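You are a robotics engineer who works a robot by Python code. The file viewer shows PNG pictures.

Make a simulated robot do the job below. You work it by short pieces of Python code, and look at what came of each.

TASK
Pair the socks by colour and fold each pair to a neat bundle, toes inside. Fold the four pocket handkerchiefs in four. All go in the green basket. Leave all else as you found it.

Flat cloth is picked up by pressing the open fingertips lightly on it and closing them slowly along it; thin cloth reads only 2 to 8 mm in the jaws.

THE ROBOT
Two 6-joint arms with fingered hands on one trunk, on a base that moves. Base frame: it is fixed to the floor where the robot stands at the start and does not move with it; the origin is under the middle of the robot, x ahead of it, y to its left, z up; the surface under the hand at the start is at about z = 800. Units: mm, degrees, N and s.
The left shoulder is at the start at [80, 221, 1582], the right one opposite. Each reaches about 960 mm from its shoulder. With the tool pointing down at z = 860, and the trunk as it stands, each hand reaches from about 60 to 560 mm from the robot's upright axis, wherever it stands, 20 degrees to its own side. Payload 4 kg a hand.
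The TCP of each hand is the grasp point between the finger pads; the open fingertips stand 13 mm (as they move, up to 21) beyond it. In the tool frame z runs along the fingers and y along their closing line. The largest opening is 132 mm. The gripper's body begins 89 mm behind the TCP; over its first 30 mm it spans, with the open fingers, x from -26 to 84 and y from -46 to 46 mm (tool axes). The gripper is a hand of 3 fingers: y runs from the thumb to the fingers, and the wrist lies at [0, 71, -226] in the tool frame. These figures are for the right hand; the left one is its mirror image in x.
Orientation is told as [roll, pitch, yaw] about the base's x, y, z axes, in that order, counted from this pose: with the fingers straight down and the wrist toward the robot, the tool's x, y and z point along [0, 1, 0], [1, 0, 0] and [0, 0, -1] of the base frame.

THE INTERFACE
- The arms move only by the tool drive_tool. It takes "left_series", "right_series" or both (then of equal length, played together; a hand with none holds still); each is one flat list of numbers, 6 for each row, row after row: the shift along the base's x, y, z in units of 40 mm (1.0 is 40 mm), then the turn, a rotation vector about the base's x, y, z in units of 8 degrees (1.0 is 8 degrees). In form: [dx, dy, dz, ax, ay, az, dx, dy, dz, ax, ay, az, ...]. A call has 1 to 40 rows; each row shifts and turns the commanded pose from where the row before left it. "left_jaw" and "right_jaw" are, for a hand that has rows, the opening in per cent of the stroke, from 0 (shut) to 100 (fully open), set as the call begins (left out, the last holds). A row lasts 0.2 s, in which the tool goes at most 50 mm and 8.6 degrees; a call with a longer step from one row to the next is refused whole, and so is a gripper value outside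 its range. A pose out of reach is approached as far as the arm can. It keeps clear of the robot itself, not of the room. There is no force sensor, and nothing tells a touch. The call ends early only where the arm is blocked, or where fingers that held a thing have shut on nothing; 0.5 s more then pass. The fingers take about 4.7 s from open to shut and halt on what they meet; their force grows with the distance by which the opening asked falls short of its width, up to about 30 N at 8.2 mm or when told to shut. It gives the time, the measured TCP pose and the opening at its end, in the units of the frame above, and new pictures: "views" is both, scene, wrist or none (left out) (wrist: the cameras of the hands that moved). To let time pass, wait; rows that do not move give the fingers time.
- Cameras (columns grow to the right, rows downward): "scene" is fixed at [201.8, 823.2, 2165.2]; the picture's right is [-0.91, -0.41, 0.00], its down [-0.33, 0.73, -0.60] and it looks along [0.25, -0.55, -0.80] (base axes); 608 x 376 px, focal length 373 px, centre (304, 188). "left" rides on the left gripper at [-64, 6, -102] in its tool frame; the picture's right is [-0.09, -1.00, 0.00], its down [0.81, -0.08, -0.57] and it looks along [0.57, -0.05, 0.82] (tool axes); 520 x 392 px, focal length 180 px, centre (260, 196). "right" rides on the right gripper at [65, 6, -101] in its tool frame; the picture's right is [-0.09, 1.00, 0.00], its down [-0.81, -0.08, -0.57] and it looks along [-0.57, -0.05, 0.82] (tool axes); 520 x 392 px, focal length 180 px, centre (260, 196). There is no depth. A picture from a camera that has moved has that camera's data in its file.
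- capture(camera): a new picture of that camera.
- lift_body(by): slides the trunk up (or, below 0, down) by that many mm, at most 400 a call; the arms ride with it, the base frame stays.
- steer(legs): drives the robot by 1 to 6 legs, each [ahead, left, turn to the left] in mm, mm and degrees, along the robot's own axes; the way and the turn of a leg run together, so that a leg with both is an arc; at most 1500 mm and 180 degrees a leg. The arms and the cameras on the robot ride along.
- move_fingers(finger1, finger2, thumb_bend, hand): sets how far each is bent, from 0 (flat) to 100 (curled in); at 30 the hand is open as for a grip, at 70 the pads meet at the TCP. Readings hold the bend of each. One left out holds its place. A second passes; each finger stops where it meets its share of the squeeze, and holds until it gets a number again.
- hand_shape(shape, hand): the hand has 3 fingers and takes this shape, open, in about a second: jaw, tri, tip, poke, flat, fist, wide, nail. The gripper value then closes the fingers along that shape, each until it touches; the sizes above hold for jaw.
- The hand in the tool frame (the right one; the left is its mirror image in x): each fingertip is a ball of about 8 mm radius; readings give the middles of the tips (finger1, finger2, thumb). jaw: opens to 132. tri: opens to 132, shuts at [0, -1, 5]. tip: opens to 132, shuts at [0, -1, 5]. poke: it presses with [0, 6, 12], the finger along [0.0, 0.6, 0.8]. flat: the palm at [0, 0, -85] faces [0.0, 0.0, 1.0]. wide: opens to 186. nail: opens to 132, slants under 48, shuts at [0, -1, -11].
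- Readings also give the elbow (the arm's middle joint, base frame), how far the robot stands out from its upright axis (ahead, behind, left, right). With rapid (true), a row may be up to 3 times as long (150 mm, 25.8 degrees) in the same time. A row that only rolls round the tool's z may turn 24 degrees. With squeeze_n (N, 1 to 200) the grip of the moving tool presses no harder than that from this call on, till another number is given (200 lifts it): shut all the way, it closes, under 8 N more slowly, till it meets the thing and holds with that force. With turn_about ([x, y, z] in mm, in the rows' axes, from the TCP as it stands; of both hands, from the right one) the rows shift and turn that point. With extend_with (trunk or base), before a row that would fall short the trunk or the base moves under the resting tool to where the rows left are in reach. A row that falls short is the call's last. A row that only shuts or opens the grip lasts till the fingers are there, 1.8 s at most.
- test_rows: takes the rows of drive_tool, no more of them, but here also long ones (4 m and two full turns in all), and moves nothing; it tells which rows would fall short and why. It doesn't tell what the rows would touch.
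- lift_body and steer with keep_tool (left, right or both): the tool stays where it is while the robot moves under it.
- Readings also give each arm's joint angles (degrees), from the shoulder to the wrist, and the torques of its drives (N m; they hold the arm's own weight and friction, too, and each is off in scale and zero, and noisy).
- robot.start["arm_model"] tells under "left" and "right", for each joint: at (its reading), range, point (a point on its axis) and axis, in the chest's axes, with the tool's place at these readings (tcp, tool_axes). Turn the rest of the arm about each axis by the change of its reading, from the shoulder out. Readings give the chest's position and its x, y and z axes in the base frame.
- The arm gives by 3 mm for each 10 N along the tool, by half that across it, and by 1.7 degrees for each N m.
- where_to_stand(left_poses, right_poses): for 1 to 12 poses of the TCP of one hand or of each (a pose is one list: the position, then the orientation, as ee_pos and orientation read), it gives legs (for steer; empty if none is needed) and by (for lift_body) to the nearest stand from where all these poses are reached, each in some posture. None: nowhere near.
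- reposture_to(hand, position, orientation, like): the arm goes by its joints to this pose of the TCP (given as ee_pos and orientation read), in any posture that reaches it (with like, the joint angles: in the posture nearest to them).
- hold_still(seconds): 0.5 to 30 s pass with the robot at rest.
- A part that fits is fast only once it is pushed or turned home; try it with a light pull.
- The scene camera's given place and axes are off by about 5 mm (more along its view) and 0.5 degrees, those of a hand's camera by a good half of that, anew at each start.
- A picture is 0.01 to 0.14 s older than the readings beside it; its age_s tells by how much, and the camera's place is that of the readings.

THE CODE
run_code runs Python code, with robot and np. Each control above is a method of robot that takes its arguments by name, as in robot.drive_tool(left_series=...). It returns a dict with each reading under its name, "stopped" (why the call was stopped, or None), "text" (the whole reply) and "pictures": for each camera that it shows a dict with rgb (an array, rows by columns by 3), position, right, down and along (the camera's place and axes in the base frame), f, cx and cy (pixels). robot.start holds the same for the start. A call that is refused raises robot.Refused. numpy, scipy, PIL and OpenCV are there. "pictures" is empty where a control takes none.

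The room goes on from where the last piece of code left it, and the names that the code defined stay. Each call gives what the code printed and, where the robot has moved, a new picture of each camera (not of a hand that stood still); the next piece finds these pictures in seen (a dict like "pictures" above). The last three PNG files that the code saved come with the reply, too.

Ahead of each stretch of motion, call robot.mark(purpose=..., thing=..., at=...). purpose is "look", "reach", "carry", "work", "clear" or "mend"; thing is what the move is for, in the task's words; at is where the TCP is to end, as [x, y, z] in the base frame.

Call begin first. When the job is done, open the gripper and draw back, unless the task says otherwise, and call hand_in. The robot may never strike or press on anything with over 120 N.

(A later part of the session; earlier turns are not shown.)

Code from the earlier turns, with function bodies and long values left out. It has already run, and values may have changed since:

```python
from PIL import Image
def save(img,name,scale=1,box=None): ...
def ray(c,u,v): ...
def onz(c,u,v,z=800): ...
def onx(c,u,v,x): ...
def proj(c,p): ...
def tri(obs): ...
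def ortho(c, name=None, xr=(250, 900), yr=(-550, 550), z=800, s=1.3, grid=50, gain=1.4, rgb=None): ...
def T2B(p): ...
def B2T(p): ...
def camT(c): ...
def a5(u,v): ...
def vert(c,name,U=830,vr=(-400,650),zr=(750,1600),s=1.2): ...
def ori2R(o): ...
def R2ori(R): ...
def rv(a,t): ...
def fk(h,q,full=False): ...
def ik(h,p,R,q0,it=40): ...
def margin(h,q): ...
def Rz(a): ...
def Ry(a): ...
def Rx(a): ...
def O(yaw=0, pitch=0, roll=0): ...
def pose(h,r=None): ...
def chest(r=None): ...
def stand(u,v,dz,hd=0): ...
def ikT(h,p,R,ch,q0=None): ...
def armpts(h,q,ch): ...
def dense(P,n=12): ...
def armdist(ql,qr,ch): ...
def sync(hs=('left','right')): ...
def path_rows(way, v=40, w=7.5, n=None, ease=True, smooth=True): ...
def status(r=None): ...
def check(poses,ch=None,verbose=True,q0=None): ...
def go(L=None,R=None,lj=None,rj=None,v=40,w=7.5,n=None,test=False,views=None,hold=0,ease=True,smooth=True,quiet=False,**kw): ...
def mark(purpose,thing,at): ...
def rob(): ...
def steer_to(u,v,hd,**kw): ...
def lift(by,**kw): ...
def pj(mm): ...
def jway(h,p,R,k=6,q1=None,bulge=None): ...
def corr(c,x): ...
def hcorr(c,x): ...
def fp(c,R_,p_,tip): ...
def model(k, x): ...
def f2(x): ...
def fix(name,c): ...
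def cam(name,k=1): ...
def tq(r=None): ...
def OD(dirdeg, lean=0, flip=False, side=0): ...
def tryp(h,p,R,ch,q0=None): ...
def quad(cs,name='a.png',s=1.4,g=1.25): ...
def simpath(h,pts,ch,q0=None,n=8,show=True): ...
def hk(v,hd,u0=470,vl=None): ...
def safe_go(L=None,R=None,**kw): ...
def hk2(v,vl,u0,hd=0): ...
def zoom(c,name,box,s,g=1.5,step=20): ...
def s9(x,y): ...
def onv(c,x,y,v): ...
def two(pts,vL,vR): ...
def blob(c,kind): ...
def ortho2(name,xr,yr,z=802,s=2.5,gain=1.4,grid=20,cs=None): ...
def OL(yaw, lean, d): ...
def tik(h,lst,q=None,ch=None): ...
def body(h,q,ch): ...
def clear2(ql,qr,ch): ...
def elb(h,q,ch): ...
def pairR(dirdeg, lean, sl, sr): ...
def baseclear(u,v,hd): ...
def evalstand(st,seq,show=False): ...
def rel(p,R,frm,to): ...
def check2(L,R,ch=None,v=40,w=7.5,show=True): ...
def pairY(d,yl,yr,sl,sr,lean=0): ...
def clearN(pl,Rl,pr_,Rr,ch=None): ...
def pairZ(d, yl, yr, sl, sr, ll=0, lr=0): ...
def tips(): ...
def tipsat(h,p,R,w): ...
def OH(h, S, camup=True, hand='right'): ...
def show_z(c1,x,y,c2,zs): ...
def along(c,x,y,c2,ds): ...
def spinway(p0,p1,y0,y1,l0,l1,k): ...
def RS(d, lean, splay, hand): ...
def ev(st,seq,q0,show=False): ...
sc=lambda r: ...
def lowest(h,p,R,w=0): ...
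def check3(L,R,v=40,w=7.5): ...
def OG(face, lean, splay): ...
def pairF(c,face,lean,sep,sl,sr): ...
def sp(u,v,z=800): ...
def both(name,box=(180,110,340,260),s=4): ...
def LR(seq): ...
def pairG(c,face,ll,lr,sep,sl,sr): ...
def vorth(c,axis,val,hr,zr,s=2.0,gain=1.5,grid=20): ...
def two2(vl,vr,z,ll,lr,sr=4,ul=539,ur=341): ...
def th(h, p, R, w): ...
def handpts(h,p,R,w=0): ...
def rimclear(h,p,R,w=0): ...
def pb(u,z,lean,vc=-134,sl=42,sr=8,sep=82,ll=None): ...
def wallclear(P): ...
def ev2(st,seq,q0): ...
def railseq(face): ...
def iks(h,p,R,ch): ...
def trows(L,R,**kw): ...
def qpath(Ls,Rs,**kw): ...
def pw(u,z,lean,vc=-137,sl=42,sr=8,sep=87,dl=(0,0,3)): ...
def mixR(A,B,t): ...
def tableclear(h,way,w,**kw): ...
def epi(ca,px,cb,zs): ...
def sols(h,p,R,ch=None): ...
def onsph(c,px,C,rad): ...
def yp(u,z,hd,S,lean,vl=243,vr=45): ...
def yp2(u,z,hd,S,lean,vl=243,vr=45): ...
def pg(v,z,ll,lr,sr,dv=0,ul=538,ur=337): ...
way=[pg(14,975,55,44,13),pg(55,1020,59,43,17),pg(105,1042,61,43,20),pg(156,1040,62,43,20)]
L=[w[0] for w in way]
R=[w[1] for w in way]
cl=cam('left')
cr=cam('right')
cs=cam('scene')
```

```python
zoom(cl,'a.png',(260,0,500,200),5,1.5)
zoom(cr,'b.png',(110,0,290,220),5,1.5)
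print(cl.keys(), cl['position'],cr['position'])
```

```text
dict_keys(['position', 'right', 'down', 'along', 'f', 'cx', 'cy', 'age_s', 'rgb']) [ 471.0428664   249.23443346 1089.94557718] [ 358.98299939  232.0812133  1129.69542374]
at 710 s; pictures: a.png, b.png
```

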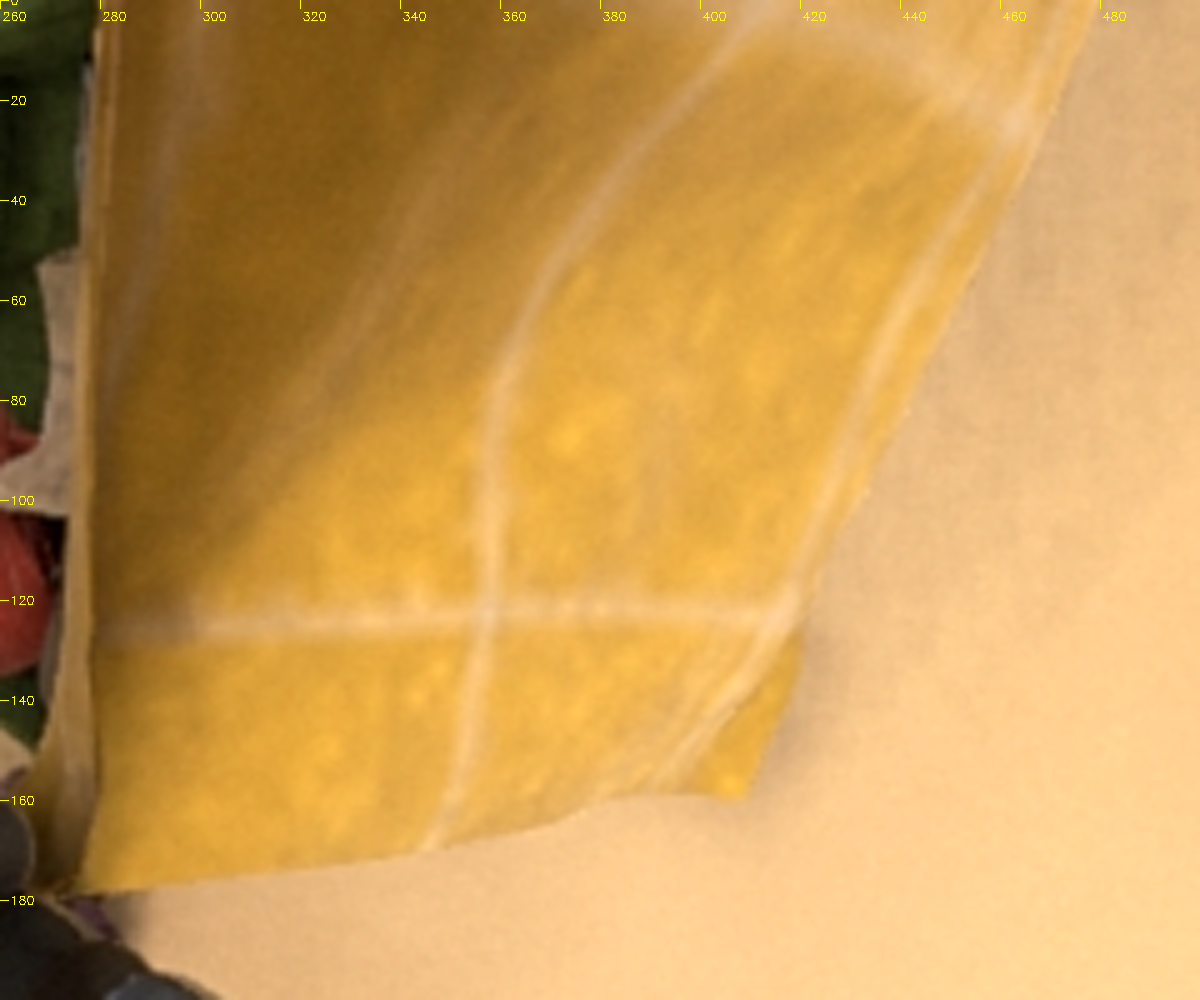

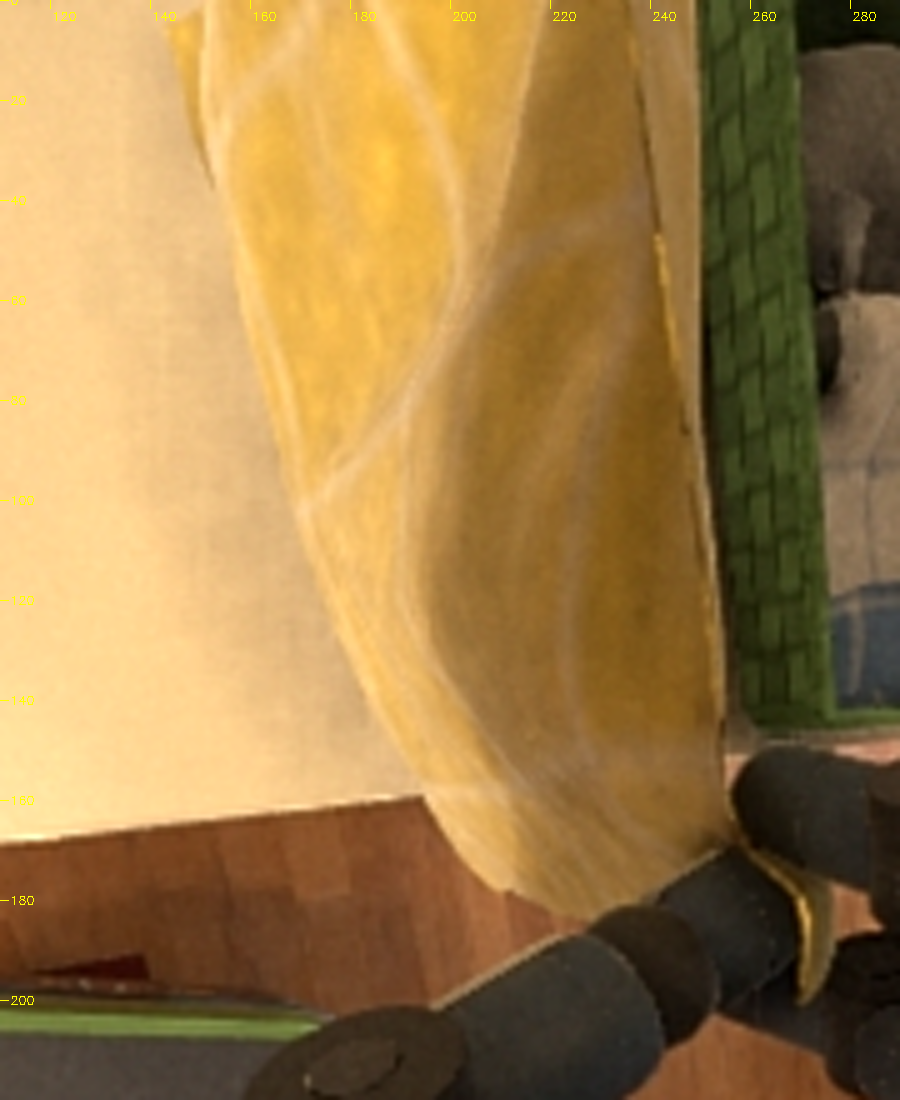

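```python
print('corner',tri([(cl,409,159),(cr,144,4)]))
print('x 200/far',tri([(cl,417,122),(cr,154,24)]))
print('x 200/mid',tri([(cl,463,25),(cr,170,102)]))
print('x 120/far',tri([(cl,358,122),(cr,178,-2)]))
print('x 120/mid',tri([(cl,413,3),(cr,202,60)]))
print(onz(cl,409,159,802),onz(cr,144,4,802))
Image.fromarray(vorth(cs,'v',150,(280,600),(780,1080),s=3)).save('a.png')
zoom(cs,'c.png',(290,170,380,260),10)
```

```text
corner (array([545.46070744, 150.38902512, 828.61017812]), [np.float64(6.114235563994248), np.float64(6.114235563994169)])
x 200/far (array([499.32292934, 157.81412944, 877.25996313]), [np.float64(5.467252682451548), np.float64(5.467252682451463)])
x 200/mid (array([427.76431141, 146.32010721, 853.91400945]), [np.float64(2.0312710766160795), np.float64(2.0312710766160635)])
x 120/far (array([502.16840341, 140.54794127, 926.94804713]), [np.float64(1.0096903288128434), np.float64(1.009690328812871)])
x 120/mid (array([435.73716385, 153.7373578 , 957.97908345]), [np.float64(10.036259570483054), np.float64(10.036259570483002)])
[551.25576418 147.36941387 802.        ] [564.55860663 136.36111271 802.        ]
at 710 s; pictures: a.png, c.png
```

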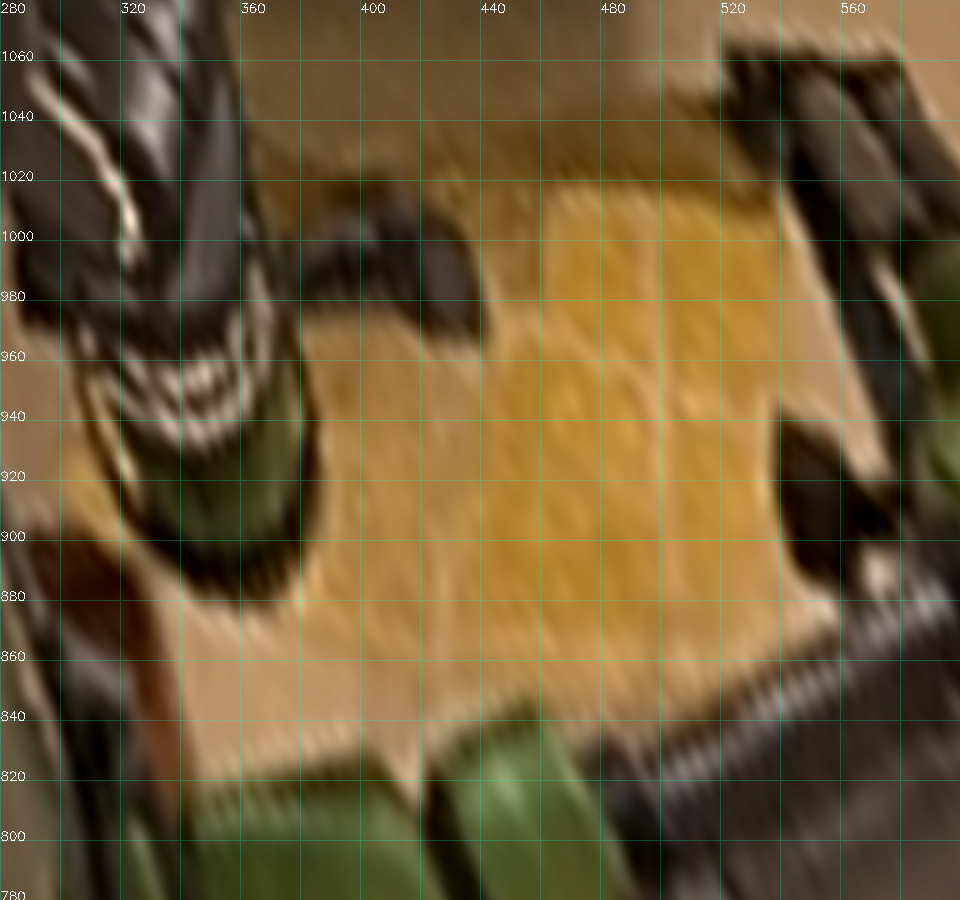

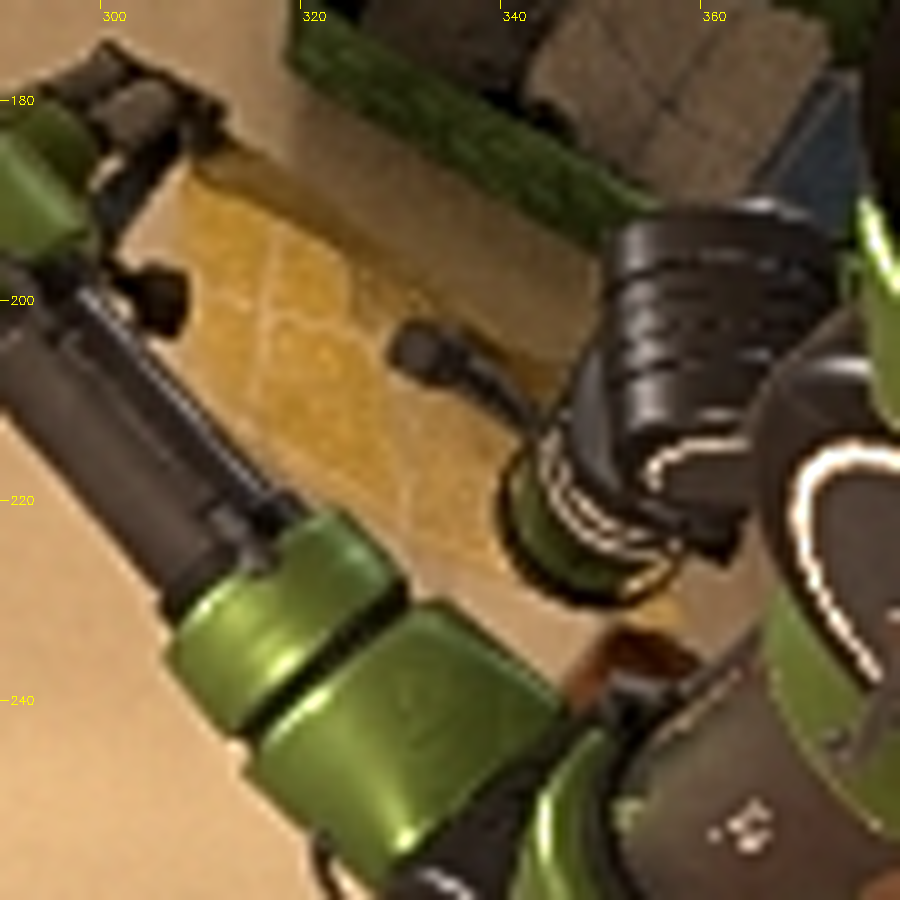

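```python
way=[pg(114,1025,60,43,18),pg(78,999,57,43,15),pg(52,960,54,44,11),pg(26,917,51,44,7),pg(12,893,49,44,5)]
L=[w[0] for w in way];R=[w[1] for w in way]
mark('work','yellow handkerchief',(538,12,893))
r=safe_go(L,R,v=44,ease=False,hold=2)
cl=cam('left');cr=cam('right');cs=cam('scene')
Image.fromarray(np.concatenate([np.clip(cl['rgb']*1.3,0,255).astype(np.uint8),np.clip(cr['rgb']*1.3,0,255).astype(np.uint8)],1)).resize((1820,686),Image.LANCZOS).save('a.png')
ortho2('b.png',(280,620),(-80,200),z=803,s=2.5,cs=(cl,cr))
zoom(cs,'c.png',(260,140,400,260),7)
```

```text
t 711.8 stopped None
  left [539.5  12.4 891.8] err [ 1.5  0.4 -1.2] rot err 0.4 w 0.0 bend [72.0, 74.0, 70.0] q [-12, 22, 0, 60, 8, -77, -61]
  right [337.5  12.  892.7] err [ 0.5 -0.  -0.3] rot err 0.3 w 0.0 bend [71.0, 74.0, 70.0] q [-40, 0, 0, 91, -6, -88, 108]
at 712 s; pictures: scene, right, left, a.png, b.png, c.png
```

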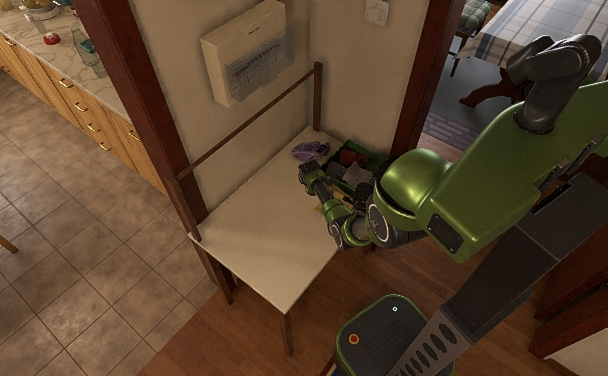

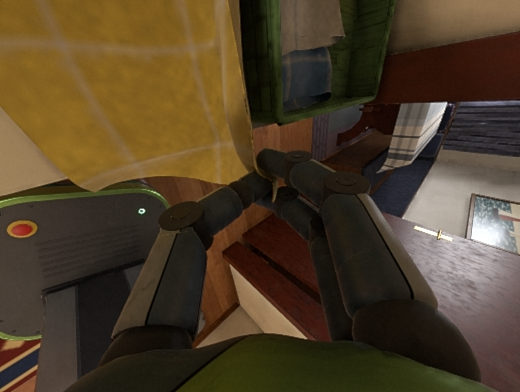

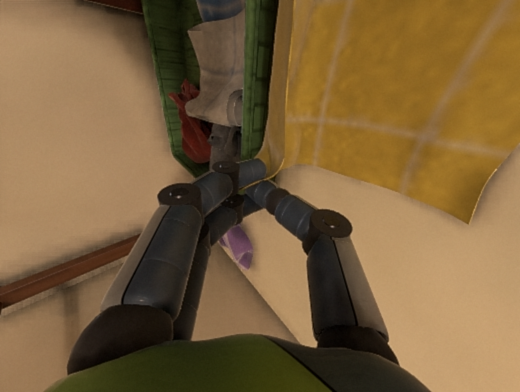

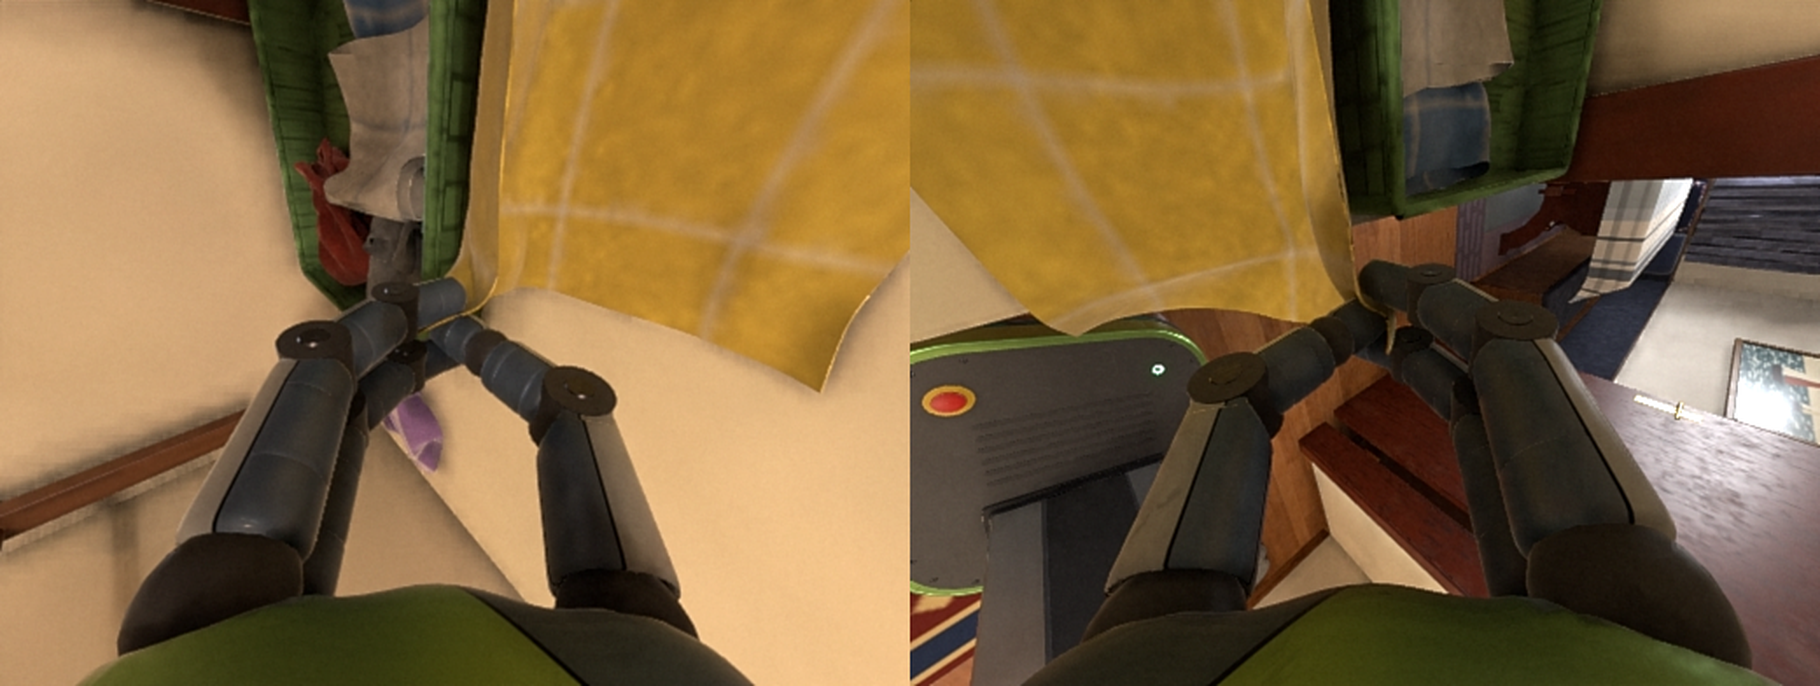

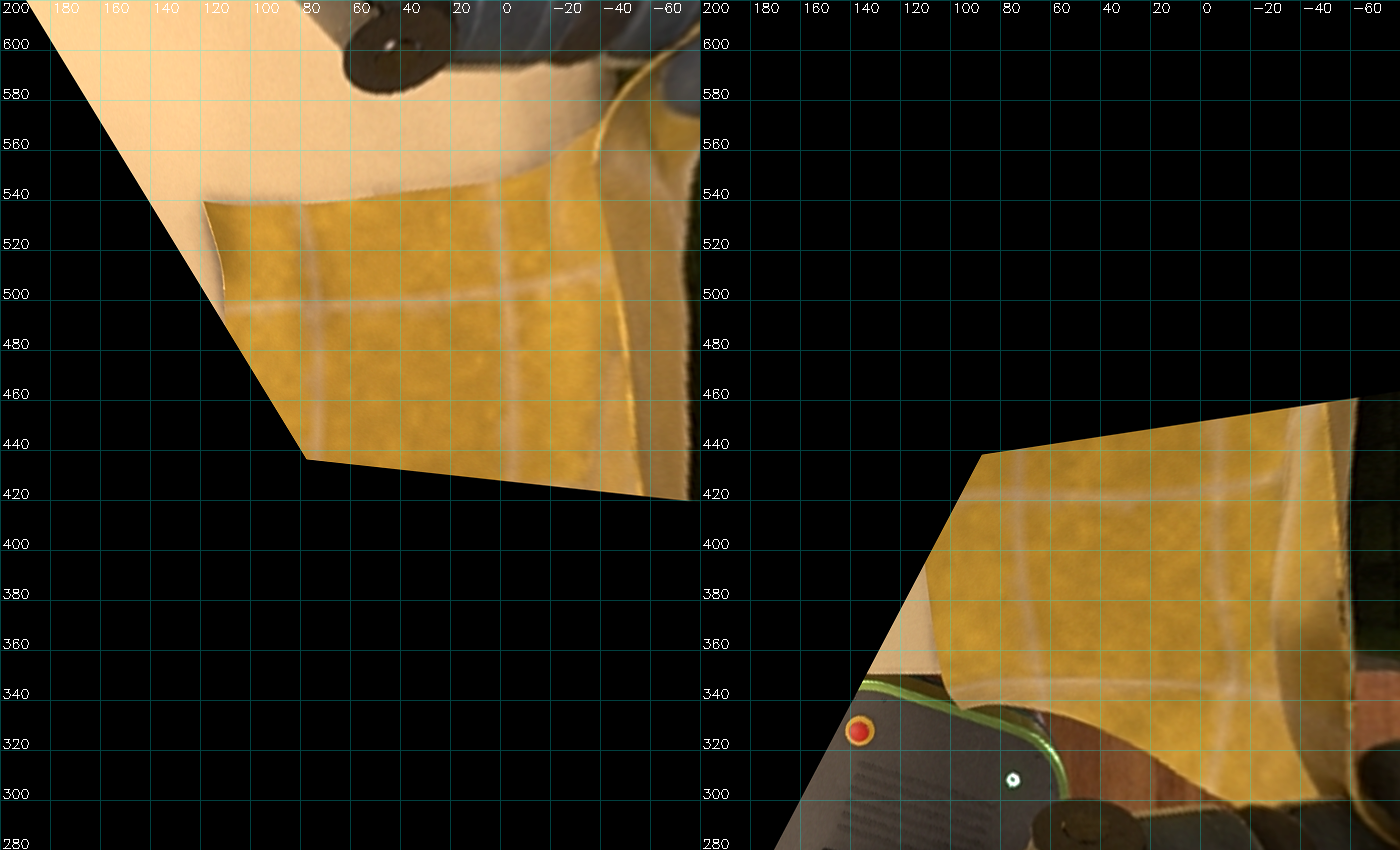

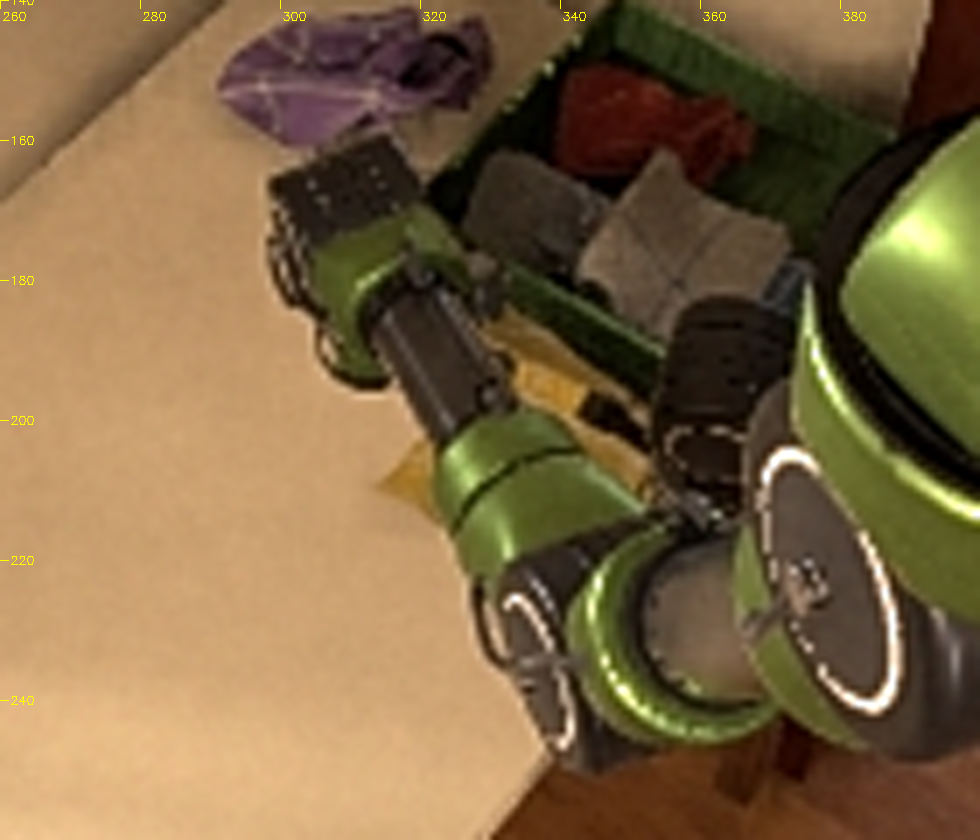

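```python
way=[two2(22,24,884,48,44,ul=536,ur=335),two2(44,47,870,46,43,ul=532,ur=331),two2(73,75,848,43,40,ul=528,ur=327),two2(84,84,833,41,39,ul=527,ur=326)]
L=[w[0] for w in way];R=[w[1] for w in way]
mark('work','yellow handkerchief',(527,90,826))
r=safe_go(L,R,v=22,hold=2)
cl=cam('left');cr=cam('right');cs=cam('scene')
Image.fromarray(np.concatenate([np.clip(cl['rgb']*1.3,0,255).astype(np.uint8),np.clip(cr['rgb']*1.3,0,255).astype(np.uint8)],1)).resize((1820,686),Image.LANCZOS).save('a.png')
ortho2('b.png',(280,620),(-80,200),z=808,s=2.5,cs=(cl,cr))
both('c.png',(160,60,400,260),3)
```

```text
t 714.3 stopped None
  left [527.8  84.3 832.2] err [ 0.8  0.3 -0.8] rot err 0.3 w 0.0 bend [72.0, 74.0, 70.0] q [-9, 19, 0, 57, 1, -75, -63]
  right [326.4  84.4 832.8] err [ 0.4  0.4 -0.2] rot err 0.2 w 0.0 bend [71.0, 74.0, 71.0] q [-48, 4, 0, 77, -1, -78, 117]
at 714 s; pictures: scene, right, left, a.png, b.png, c.png
```

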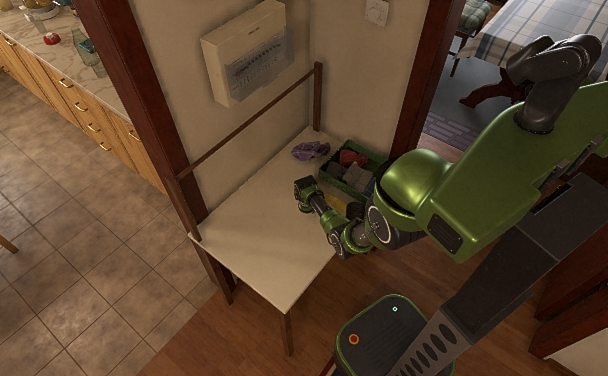

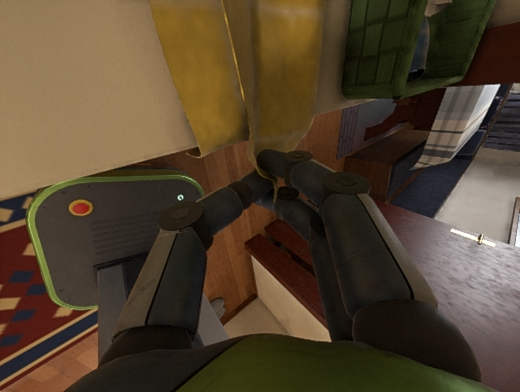

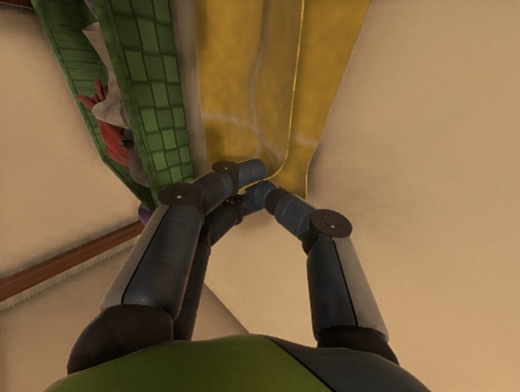

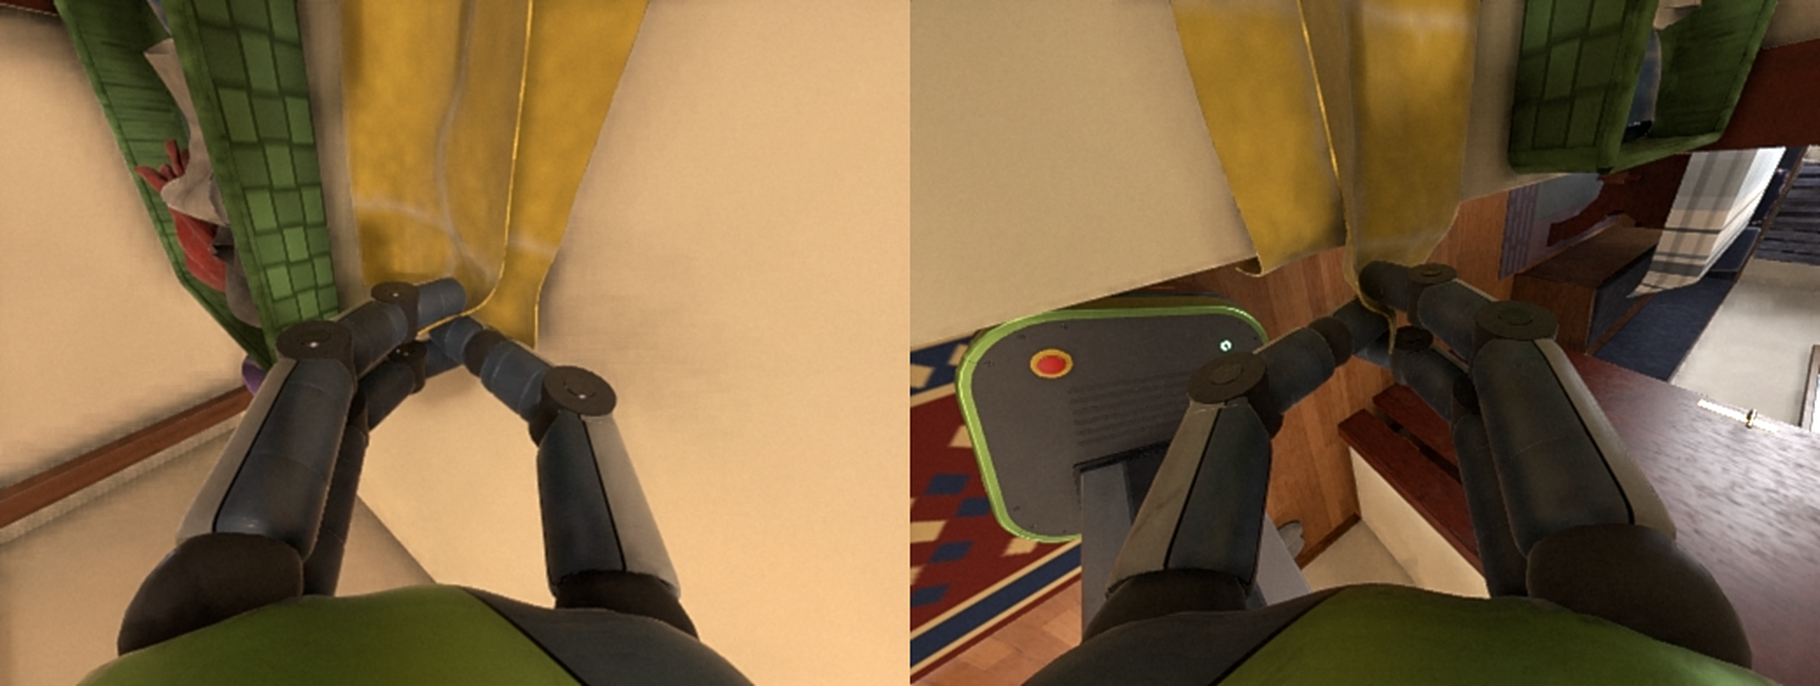

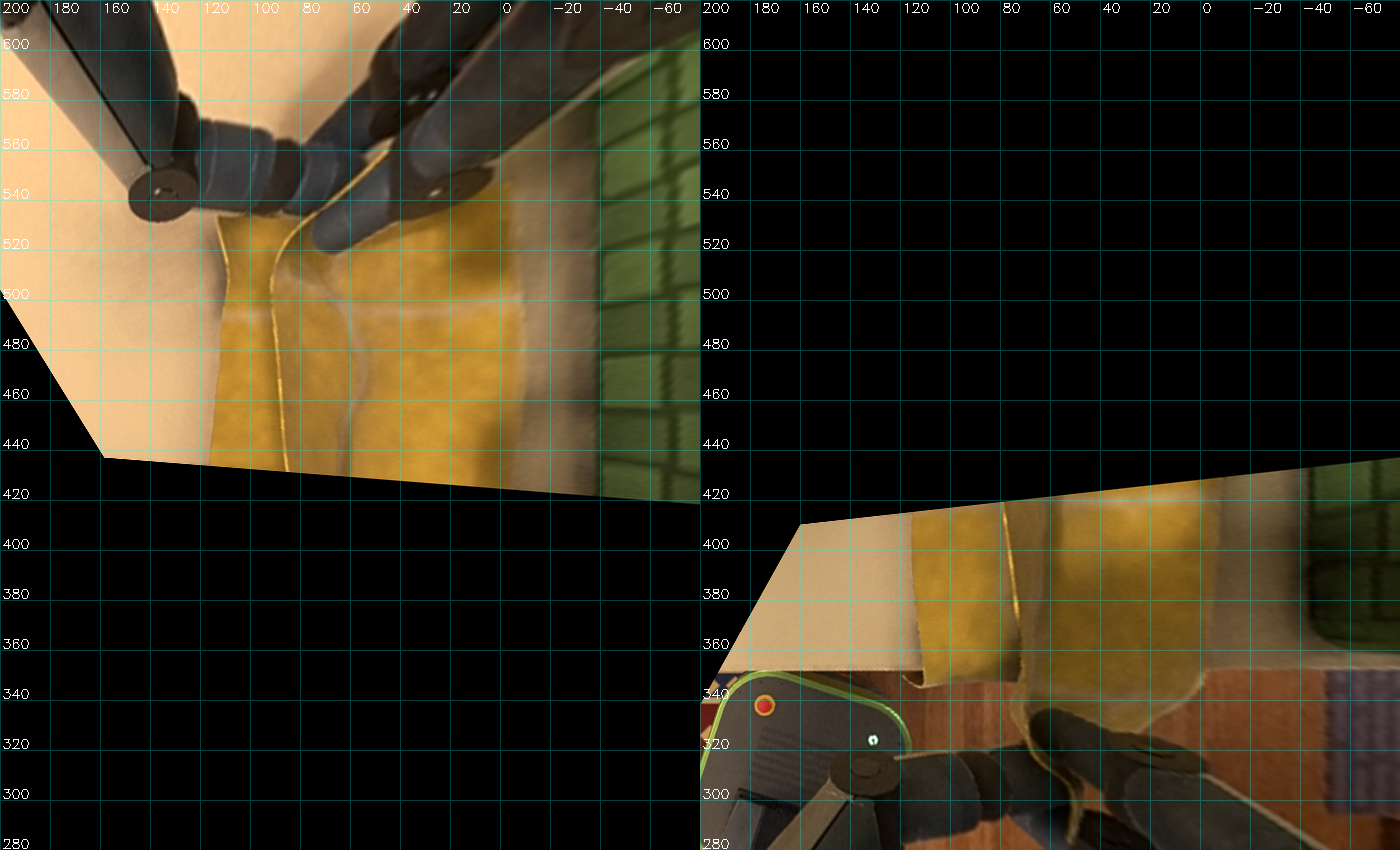

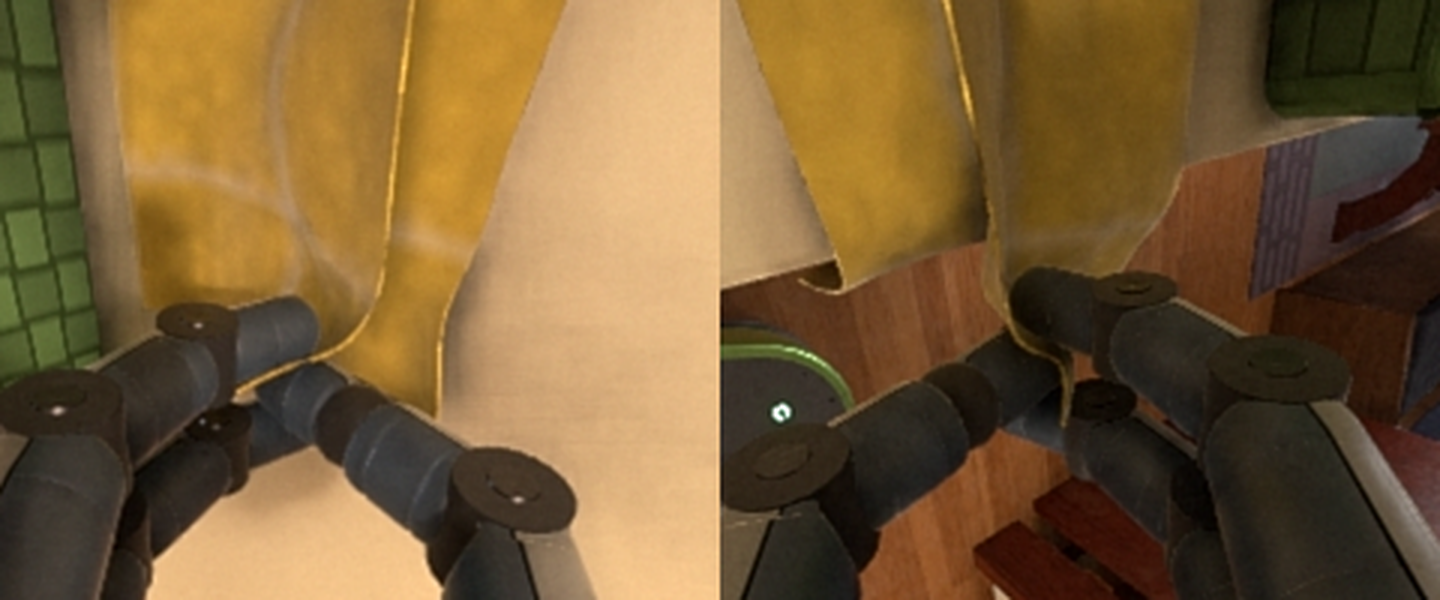

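```python
way=[two2(96,98,826,39,38,ul=527,ur=326)]
L=[w[0] for w in way];R=[w[1] for w in way]
r=safe_go(L,R,n=3,hold=1)
cl=cam('left');cr=cam('right')
ortho2('b.png',(280,620),(-80,200),z=808,s=2.5,cs=(cl,cr))
both('c.png',(160,60,400,260),3)
```

```text
t 715.5 stopped None
  left [527.8  96.6 825.1] err [ 0.8  0.6 -0.9] rot err 0.1 w 0.0 bend [72.0, 74.0, 70.0] q [-9, 18, 0, 57, -1, -75, -63]
  right [326.9  97.2 826.1] err [ 0.9 -0.8  0.1] rot err 0.3 w 0.0 bend [71.0, 74.0, 71.0] q [-49, 5, 0, 75, -1, -76, 118]
at 716 s; pictures: scene, right, left, b.png, c.png
```

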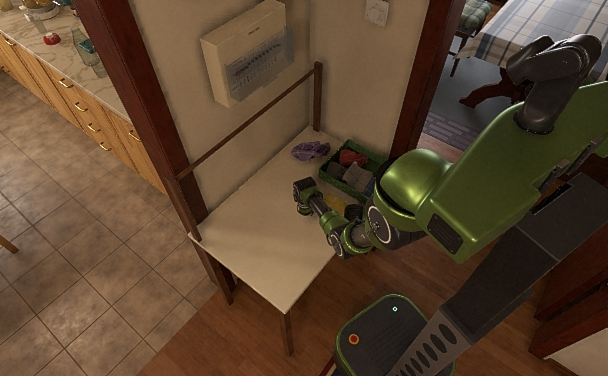

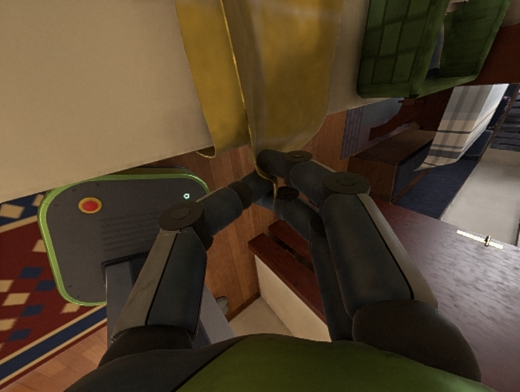

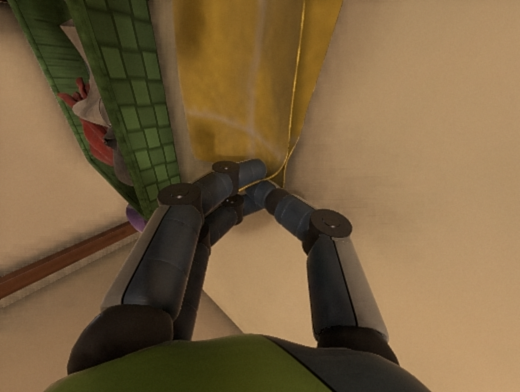

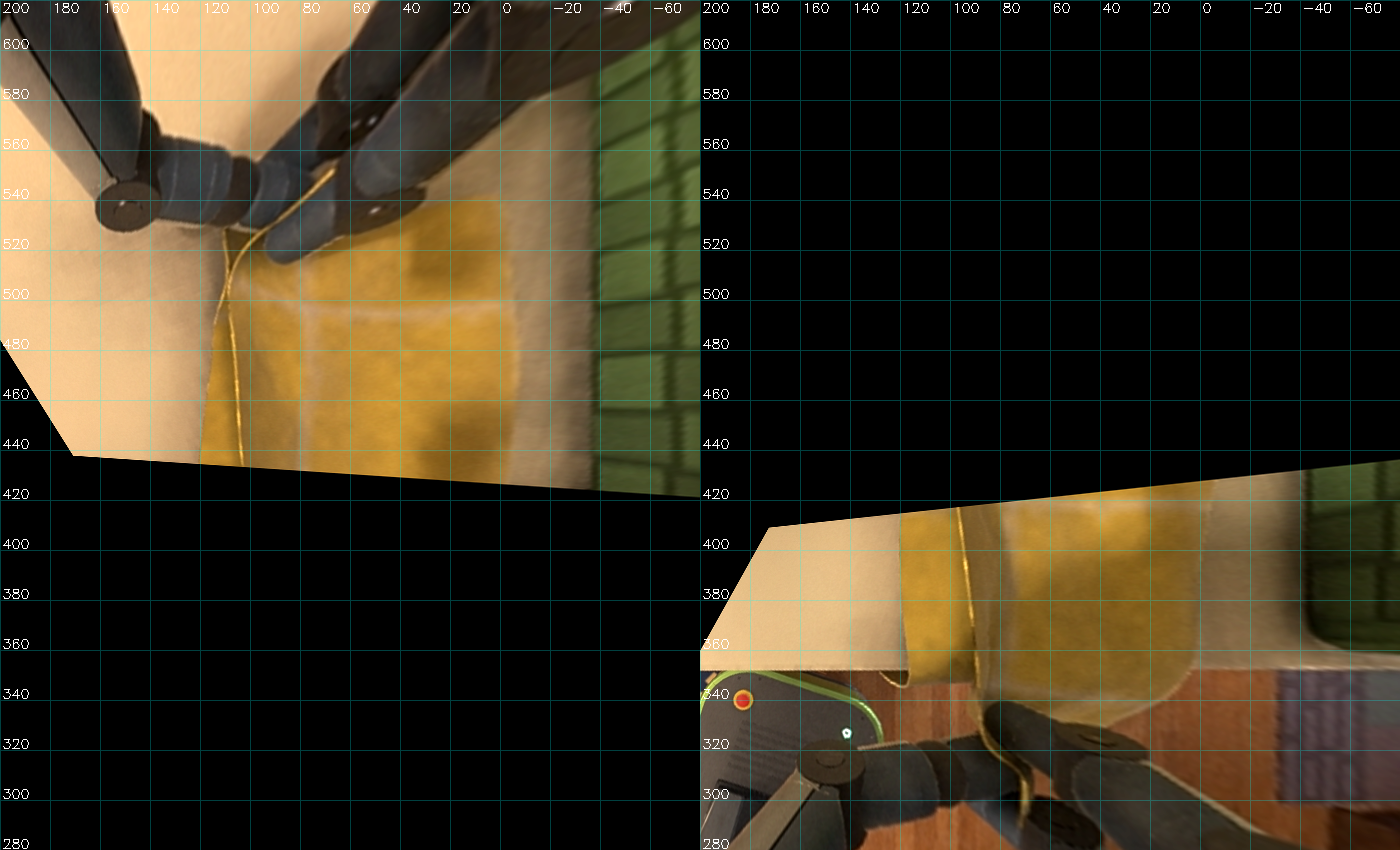

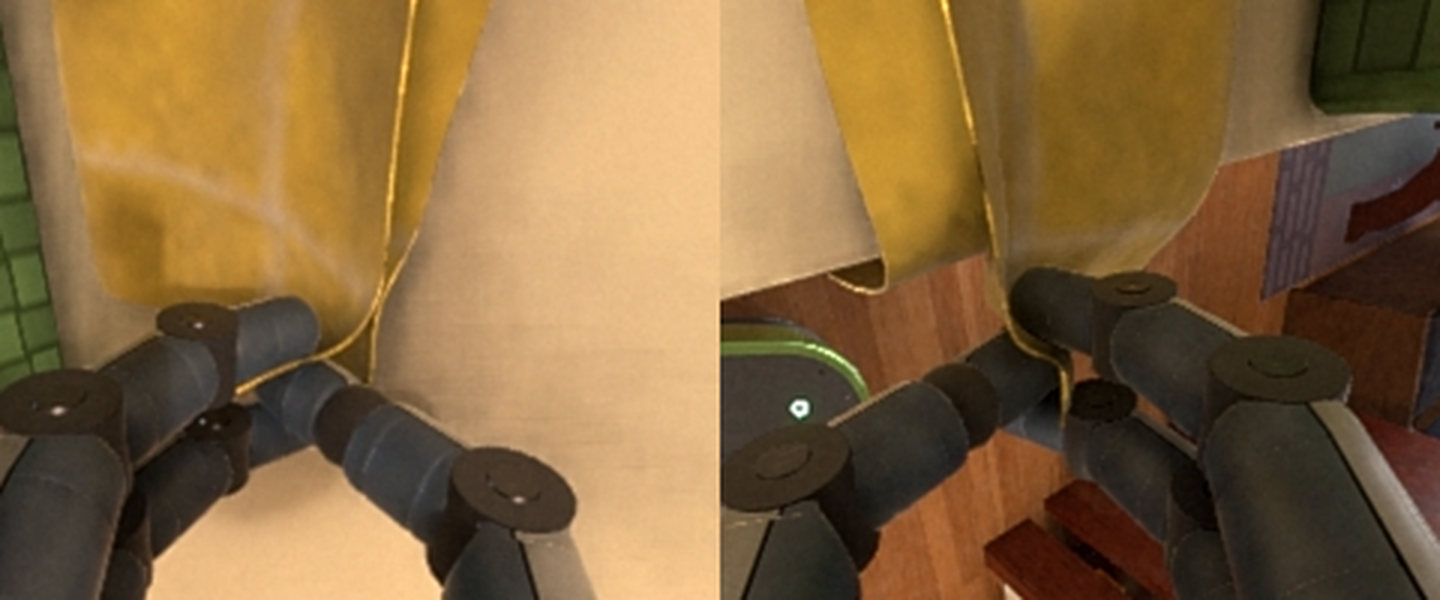

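```python
mark('clear','yellow handkerchief',(527,138,838))
w0=two2(96,98,826,39,38,ul=527,ur=326)
r=go([w0[0]],[w0[1]],lj=15,rj=15,n=1,hold=2,quiet=True)
way=[two2(120,122,827,39,38,ul=527,ur=324),two2(138,138,838,40,39,ul=527,ur=317)]
L=[w[0] for w in way];R=[w[1] for w in way]
r=safe_go(L,R,v=14,hold=1)
cl=cam('left');cr=cam('right')
ortho2('b.png',(280,620),(-80,200),z=808,s=2.5,cs=(cl,cr))
both('c.png',(160,30,400,260),3)
```

```text
t 719.1 stopped None
  left [527.9 138.4 837.9] err [ 0.9  0.4 -0.1] rot err 0.1 w 21.3 bend [64.0, 64.0, 63.0] q [-4, 14, 0, 65, 0, -79, -68]
  right [317.3 137.3 837.9] err [ 0.3 -0.7 -0.1] rot err 0.2 w 20.9 bend [64.0, 64.0, 64.0] q [-54, 7, 0, 74, -2, -78, 124]
at 719 s; pictures: scene, right, left, b.png, c.png
```

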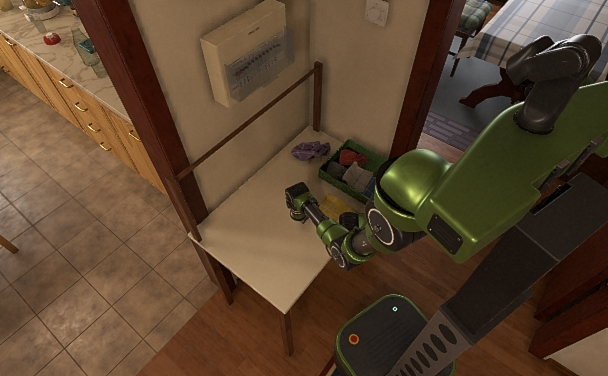

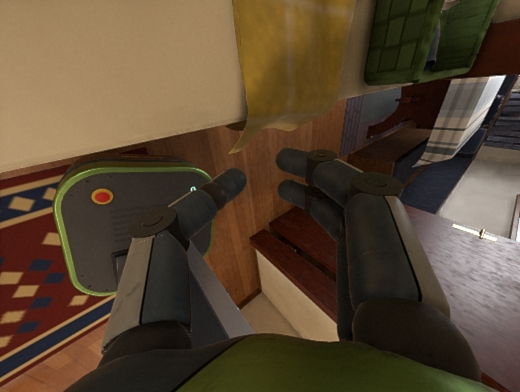

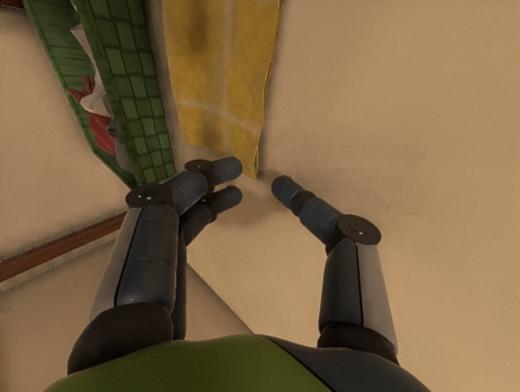

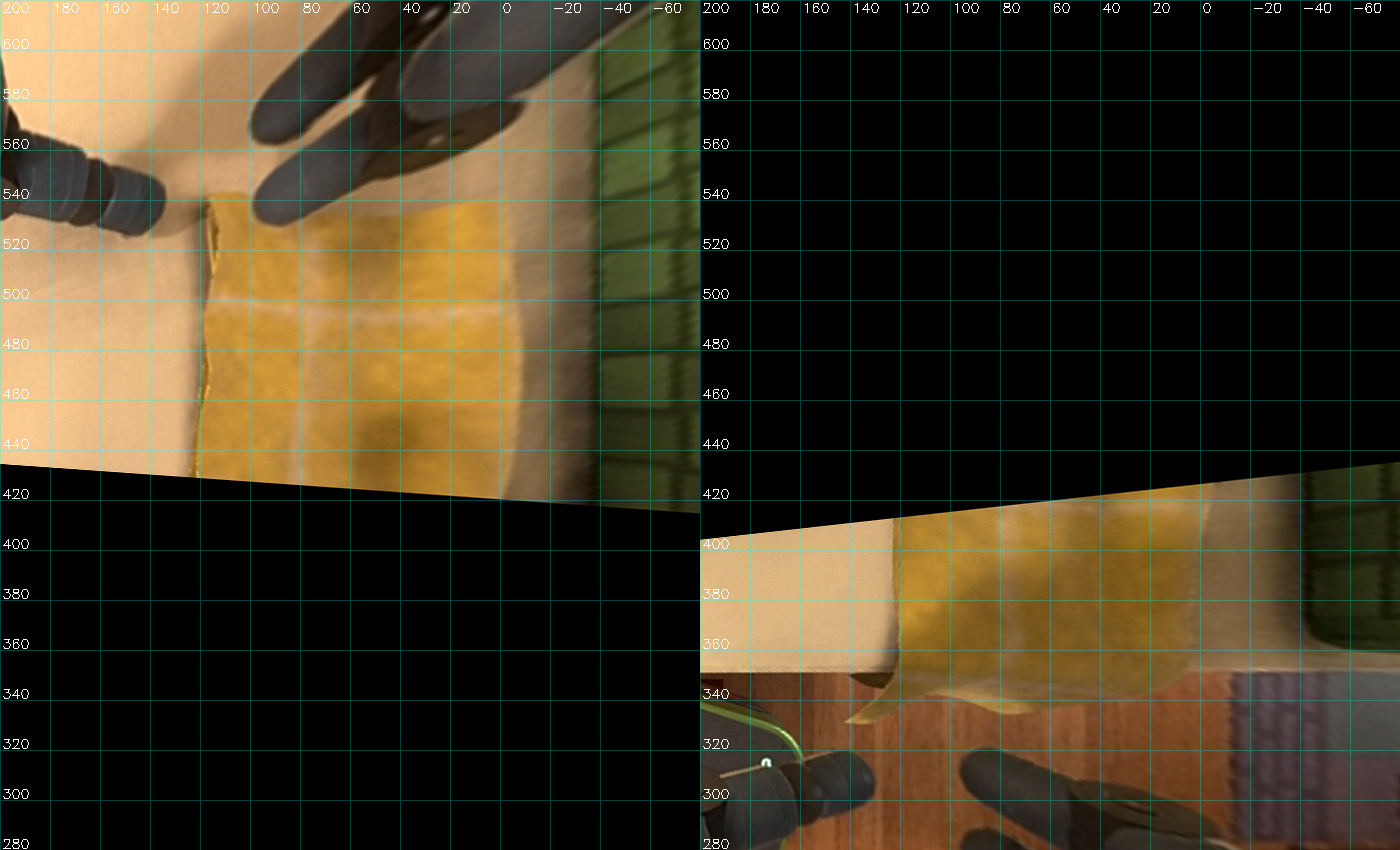

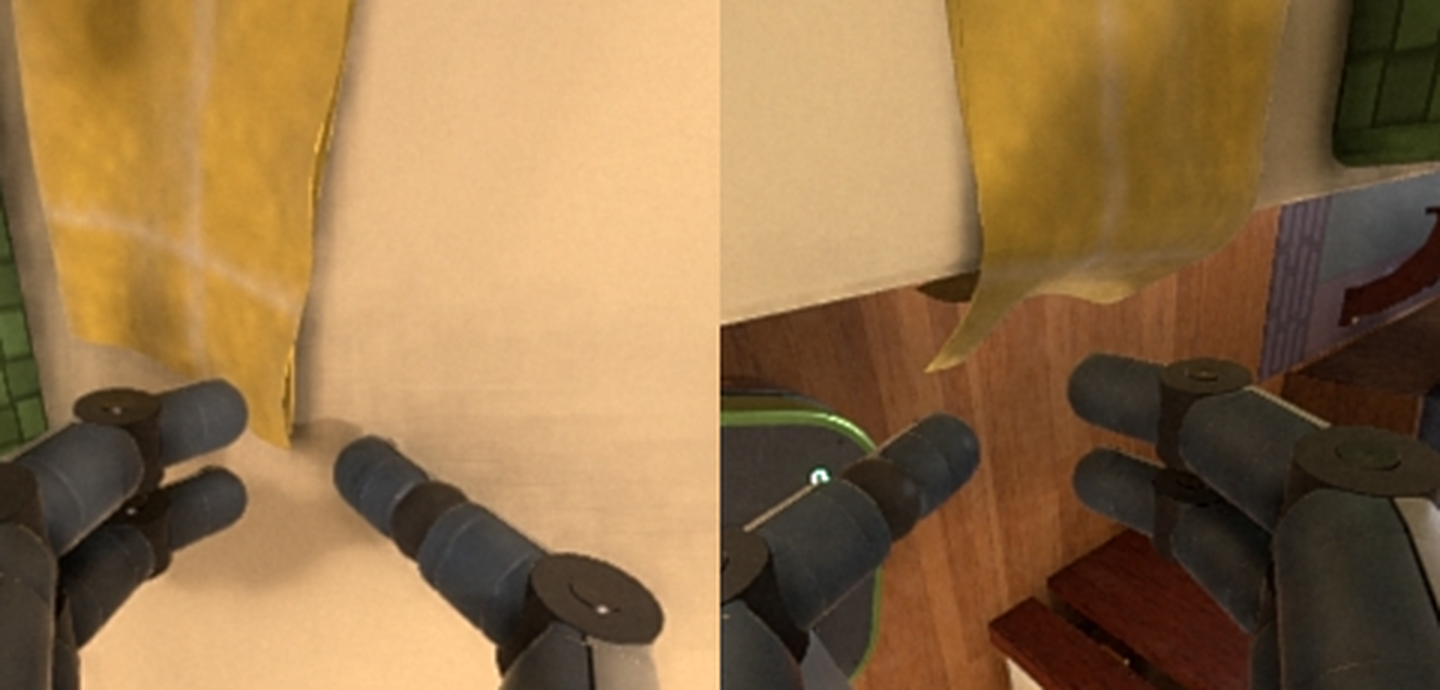

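```python
L=[((520,172,885),OG(-82,47,0)),((450,182,895),OG(-55,52,0)),((350,160,880),OG(-25,62,-18)),((292,132,830),OG(0,76,-38)),((296,116,786),OG(0,85,-42))]
R=[((305,135,858),OG(-72,42,10)),((288,88,870),OG(-35,50,12)),((284,35,855),OG(-5,62,14)),((283,12,820),OG(0,76,14)),((292,10,786),OG(0,85,12))]
mark('reach','yellow handkerchief',(296,116,786))
r=safe_go(L,R,lj=46,rj=46,v=36,hold=1)
cl=cam('left');cr=cam('right')
Image.fromarray(np.concatenate([np.clip(cl['rgb']*1.3,0,255).astype(np.uint8),np.clip(cr['rgb']*1.3,0,255).astype(np.uint8)],1)).resize((1820,686),Image.LANCZOS).save('a.png')
zoom(cl,'b.png',(170,0,370,240),5)
zoom(cr,'c.png',(170,0,370,240),5)
```

```text
t 724.4 stopped None
  left [296.5 116.7 786.3] err [0.5 0.7 0.3] rot err 0.3 w 60.4 bend [52.0, 52.0, 51.0] q [-57, -17, 0, 60, -88, -22, 114]
  right [292.7   9.2 785.9] err [ 0.7 -0.8 -0.1] rot err 0.3 w 60.4 bend [52.0, 52.0, 52.0] q [-10, -20, 0, 64, 89, -14, -103]
at 724 s; pictures: scene, right, left, a.png, b.png, c.png
```

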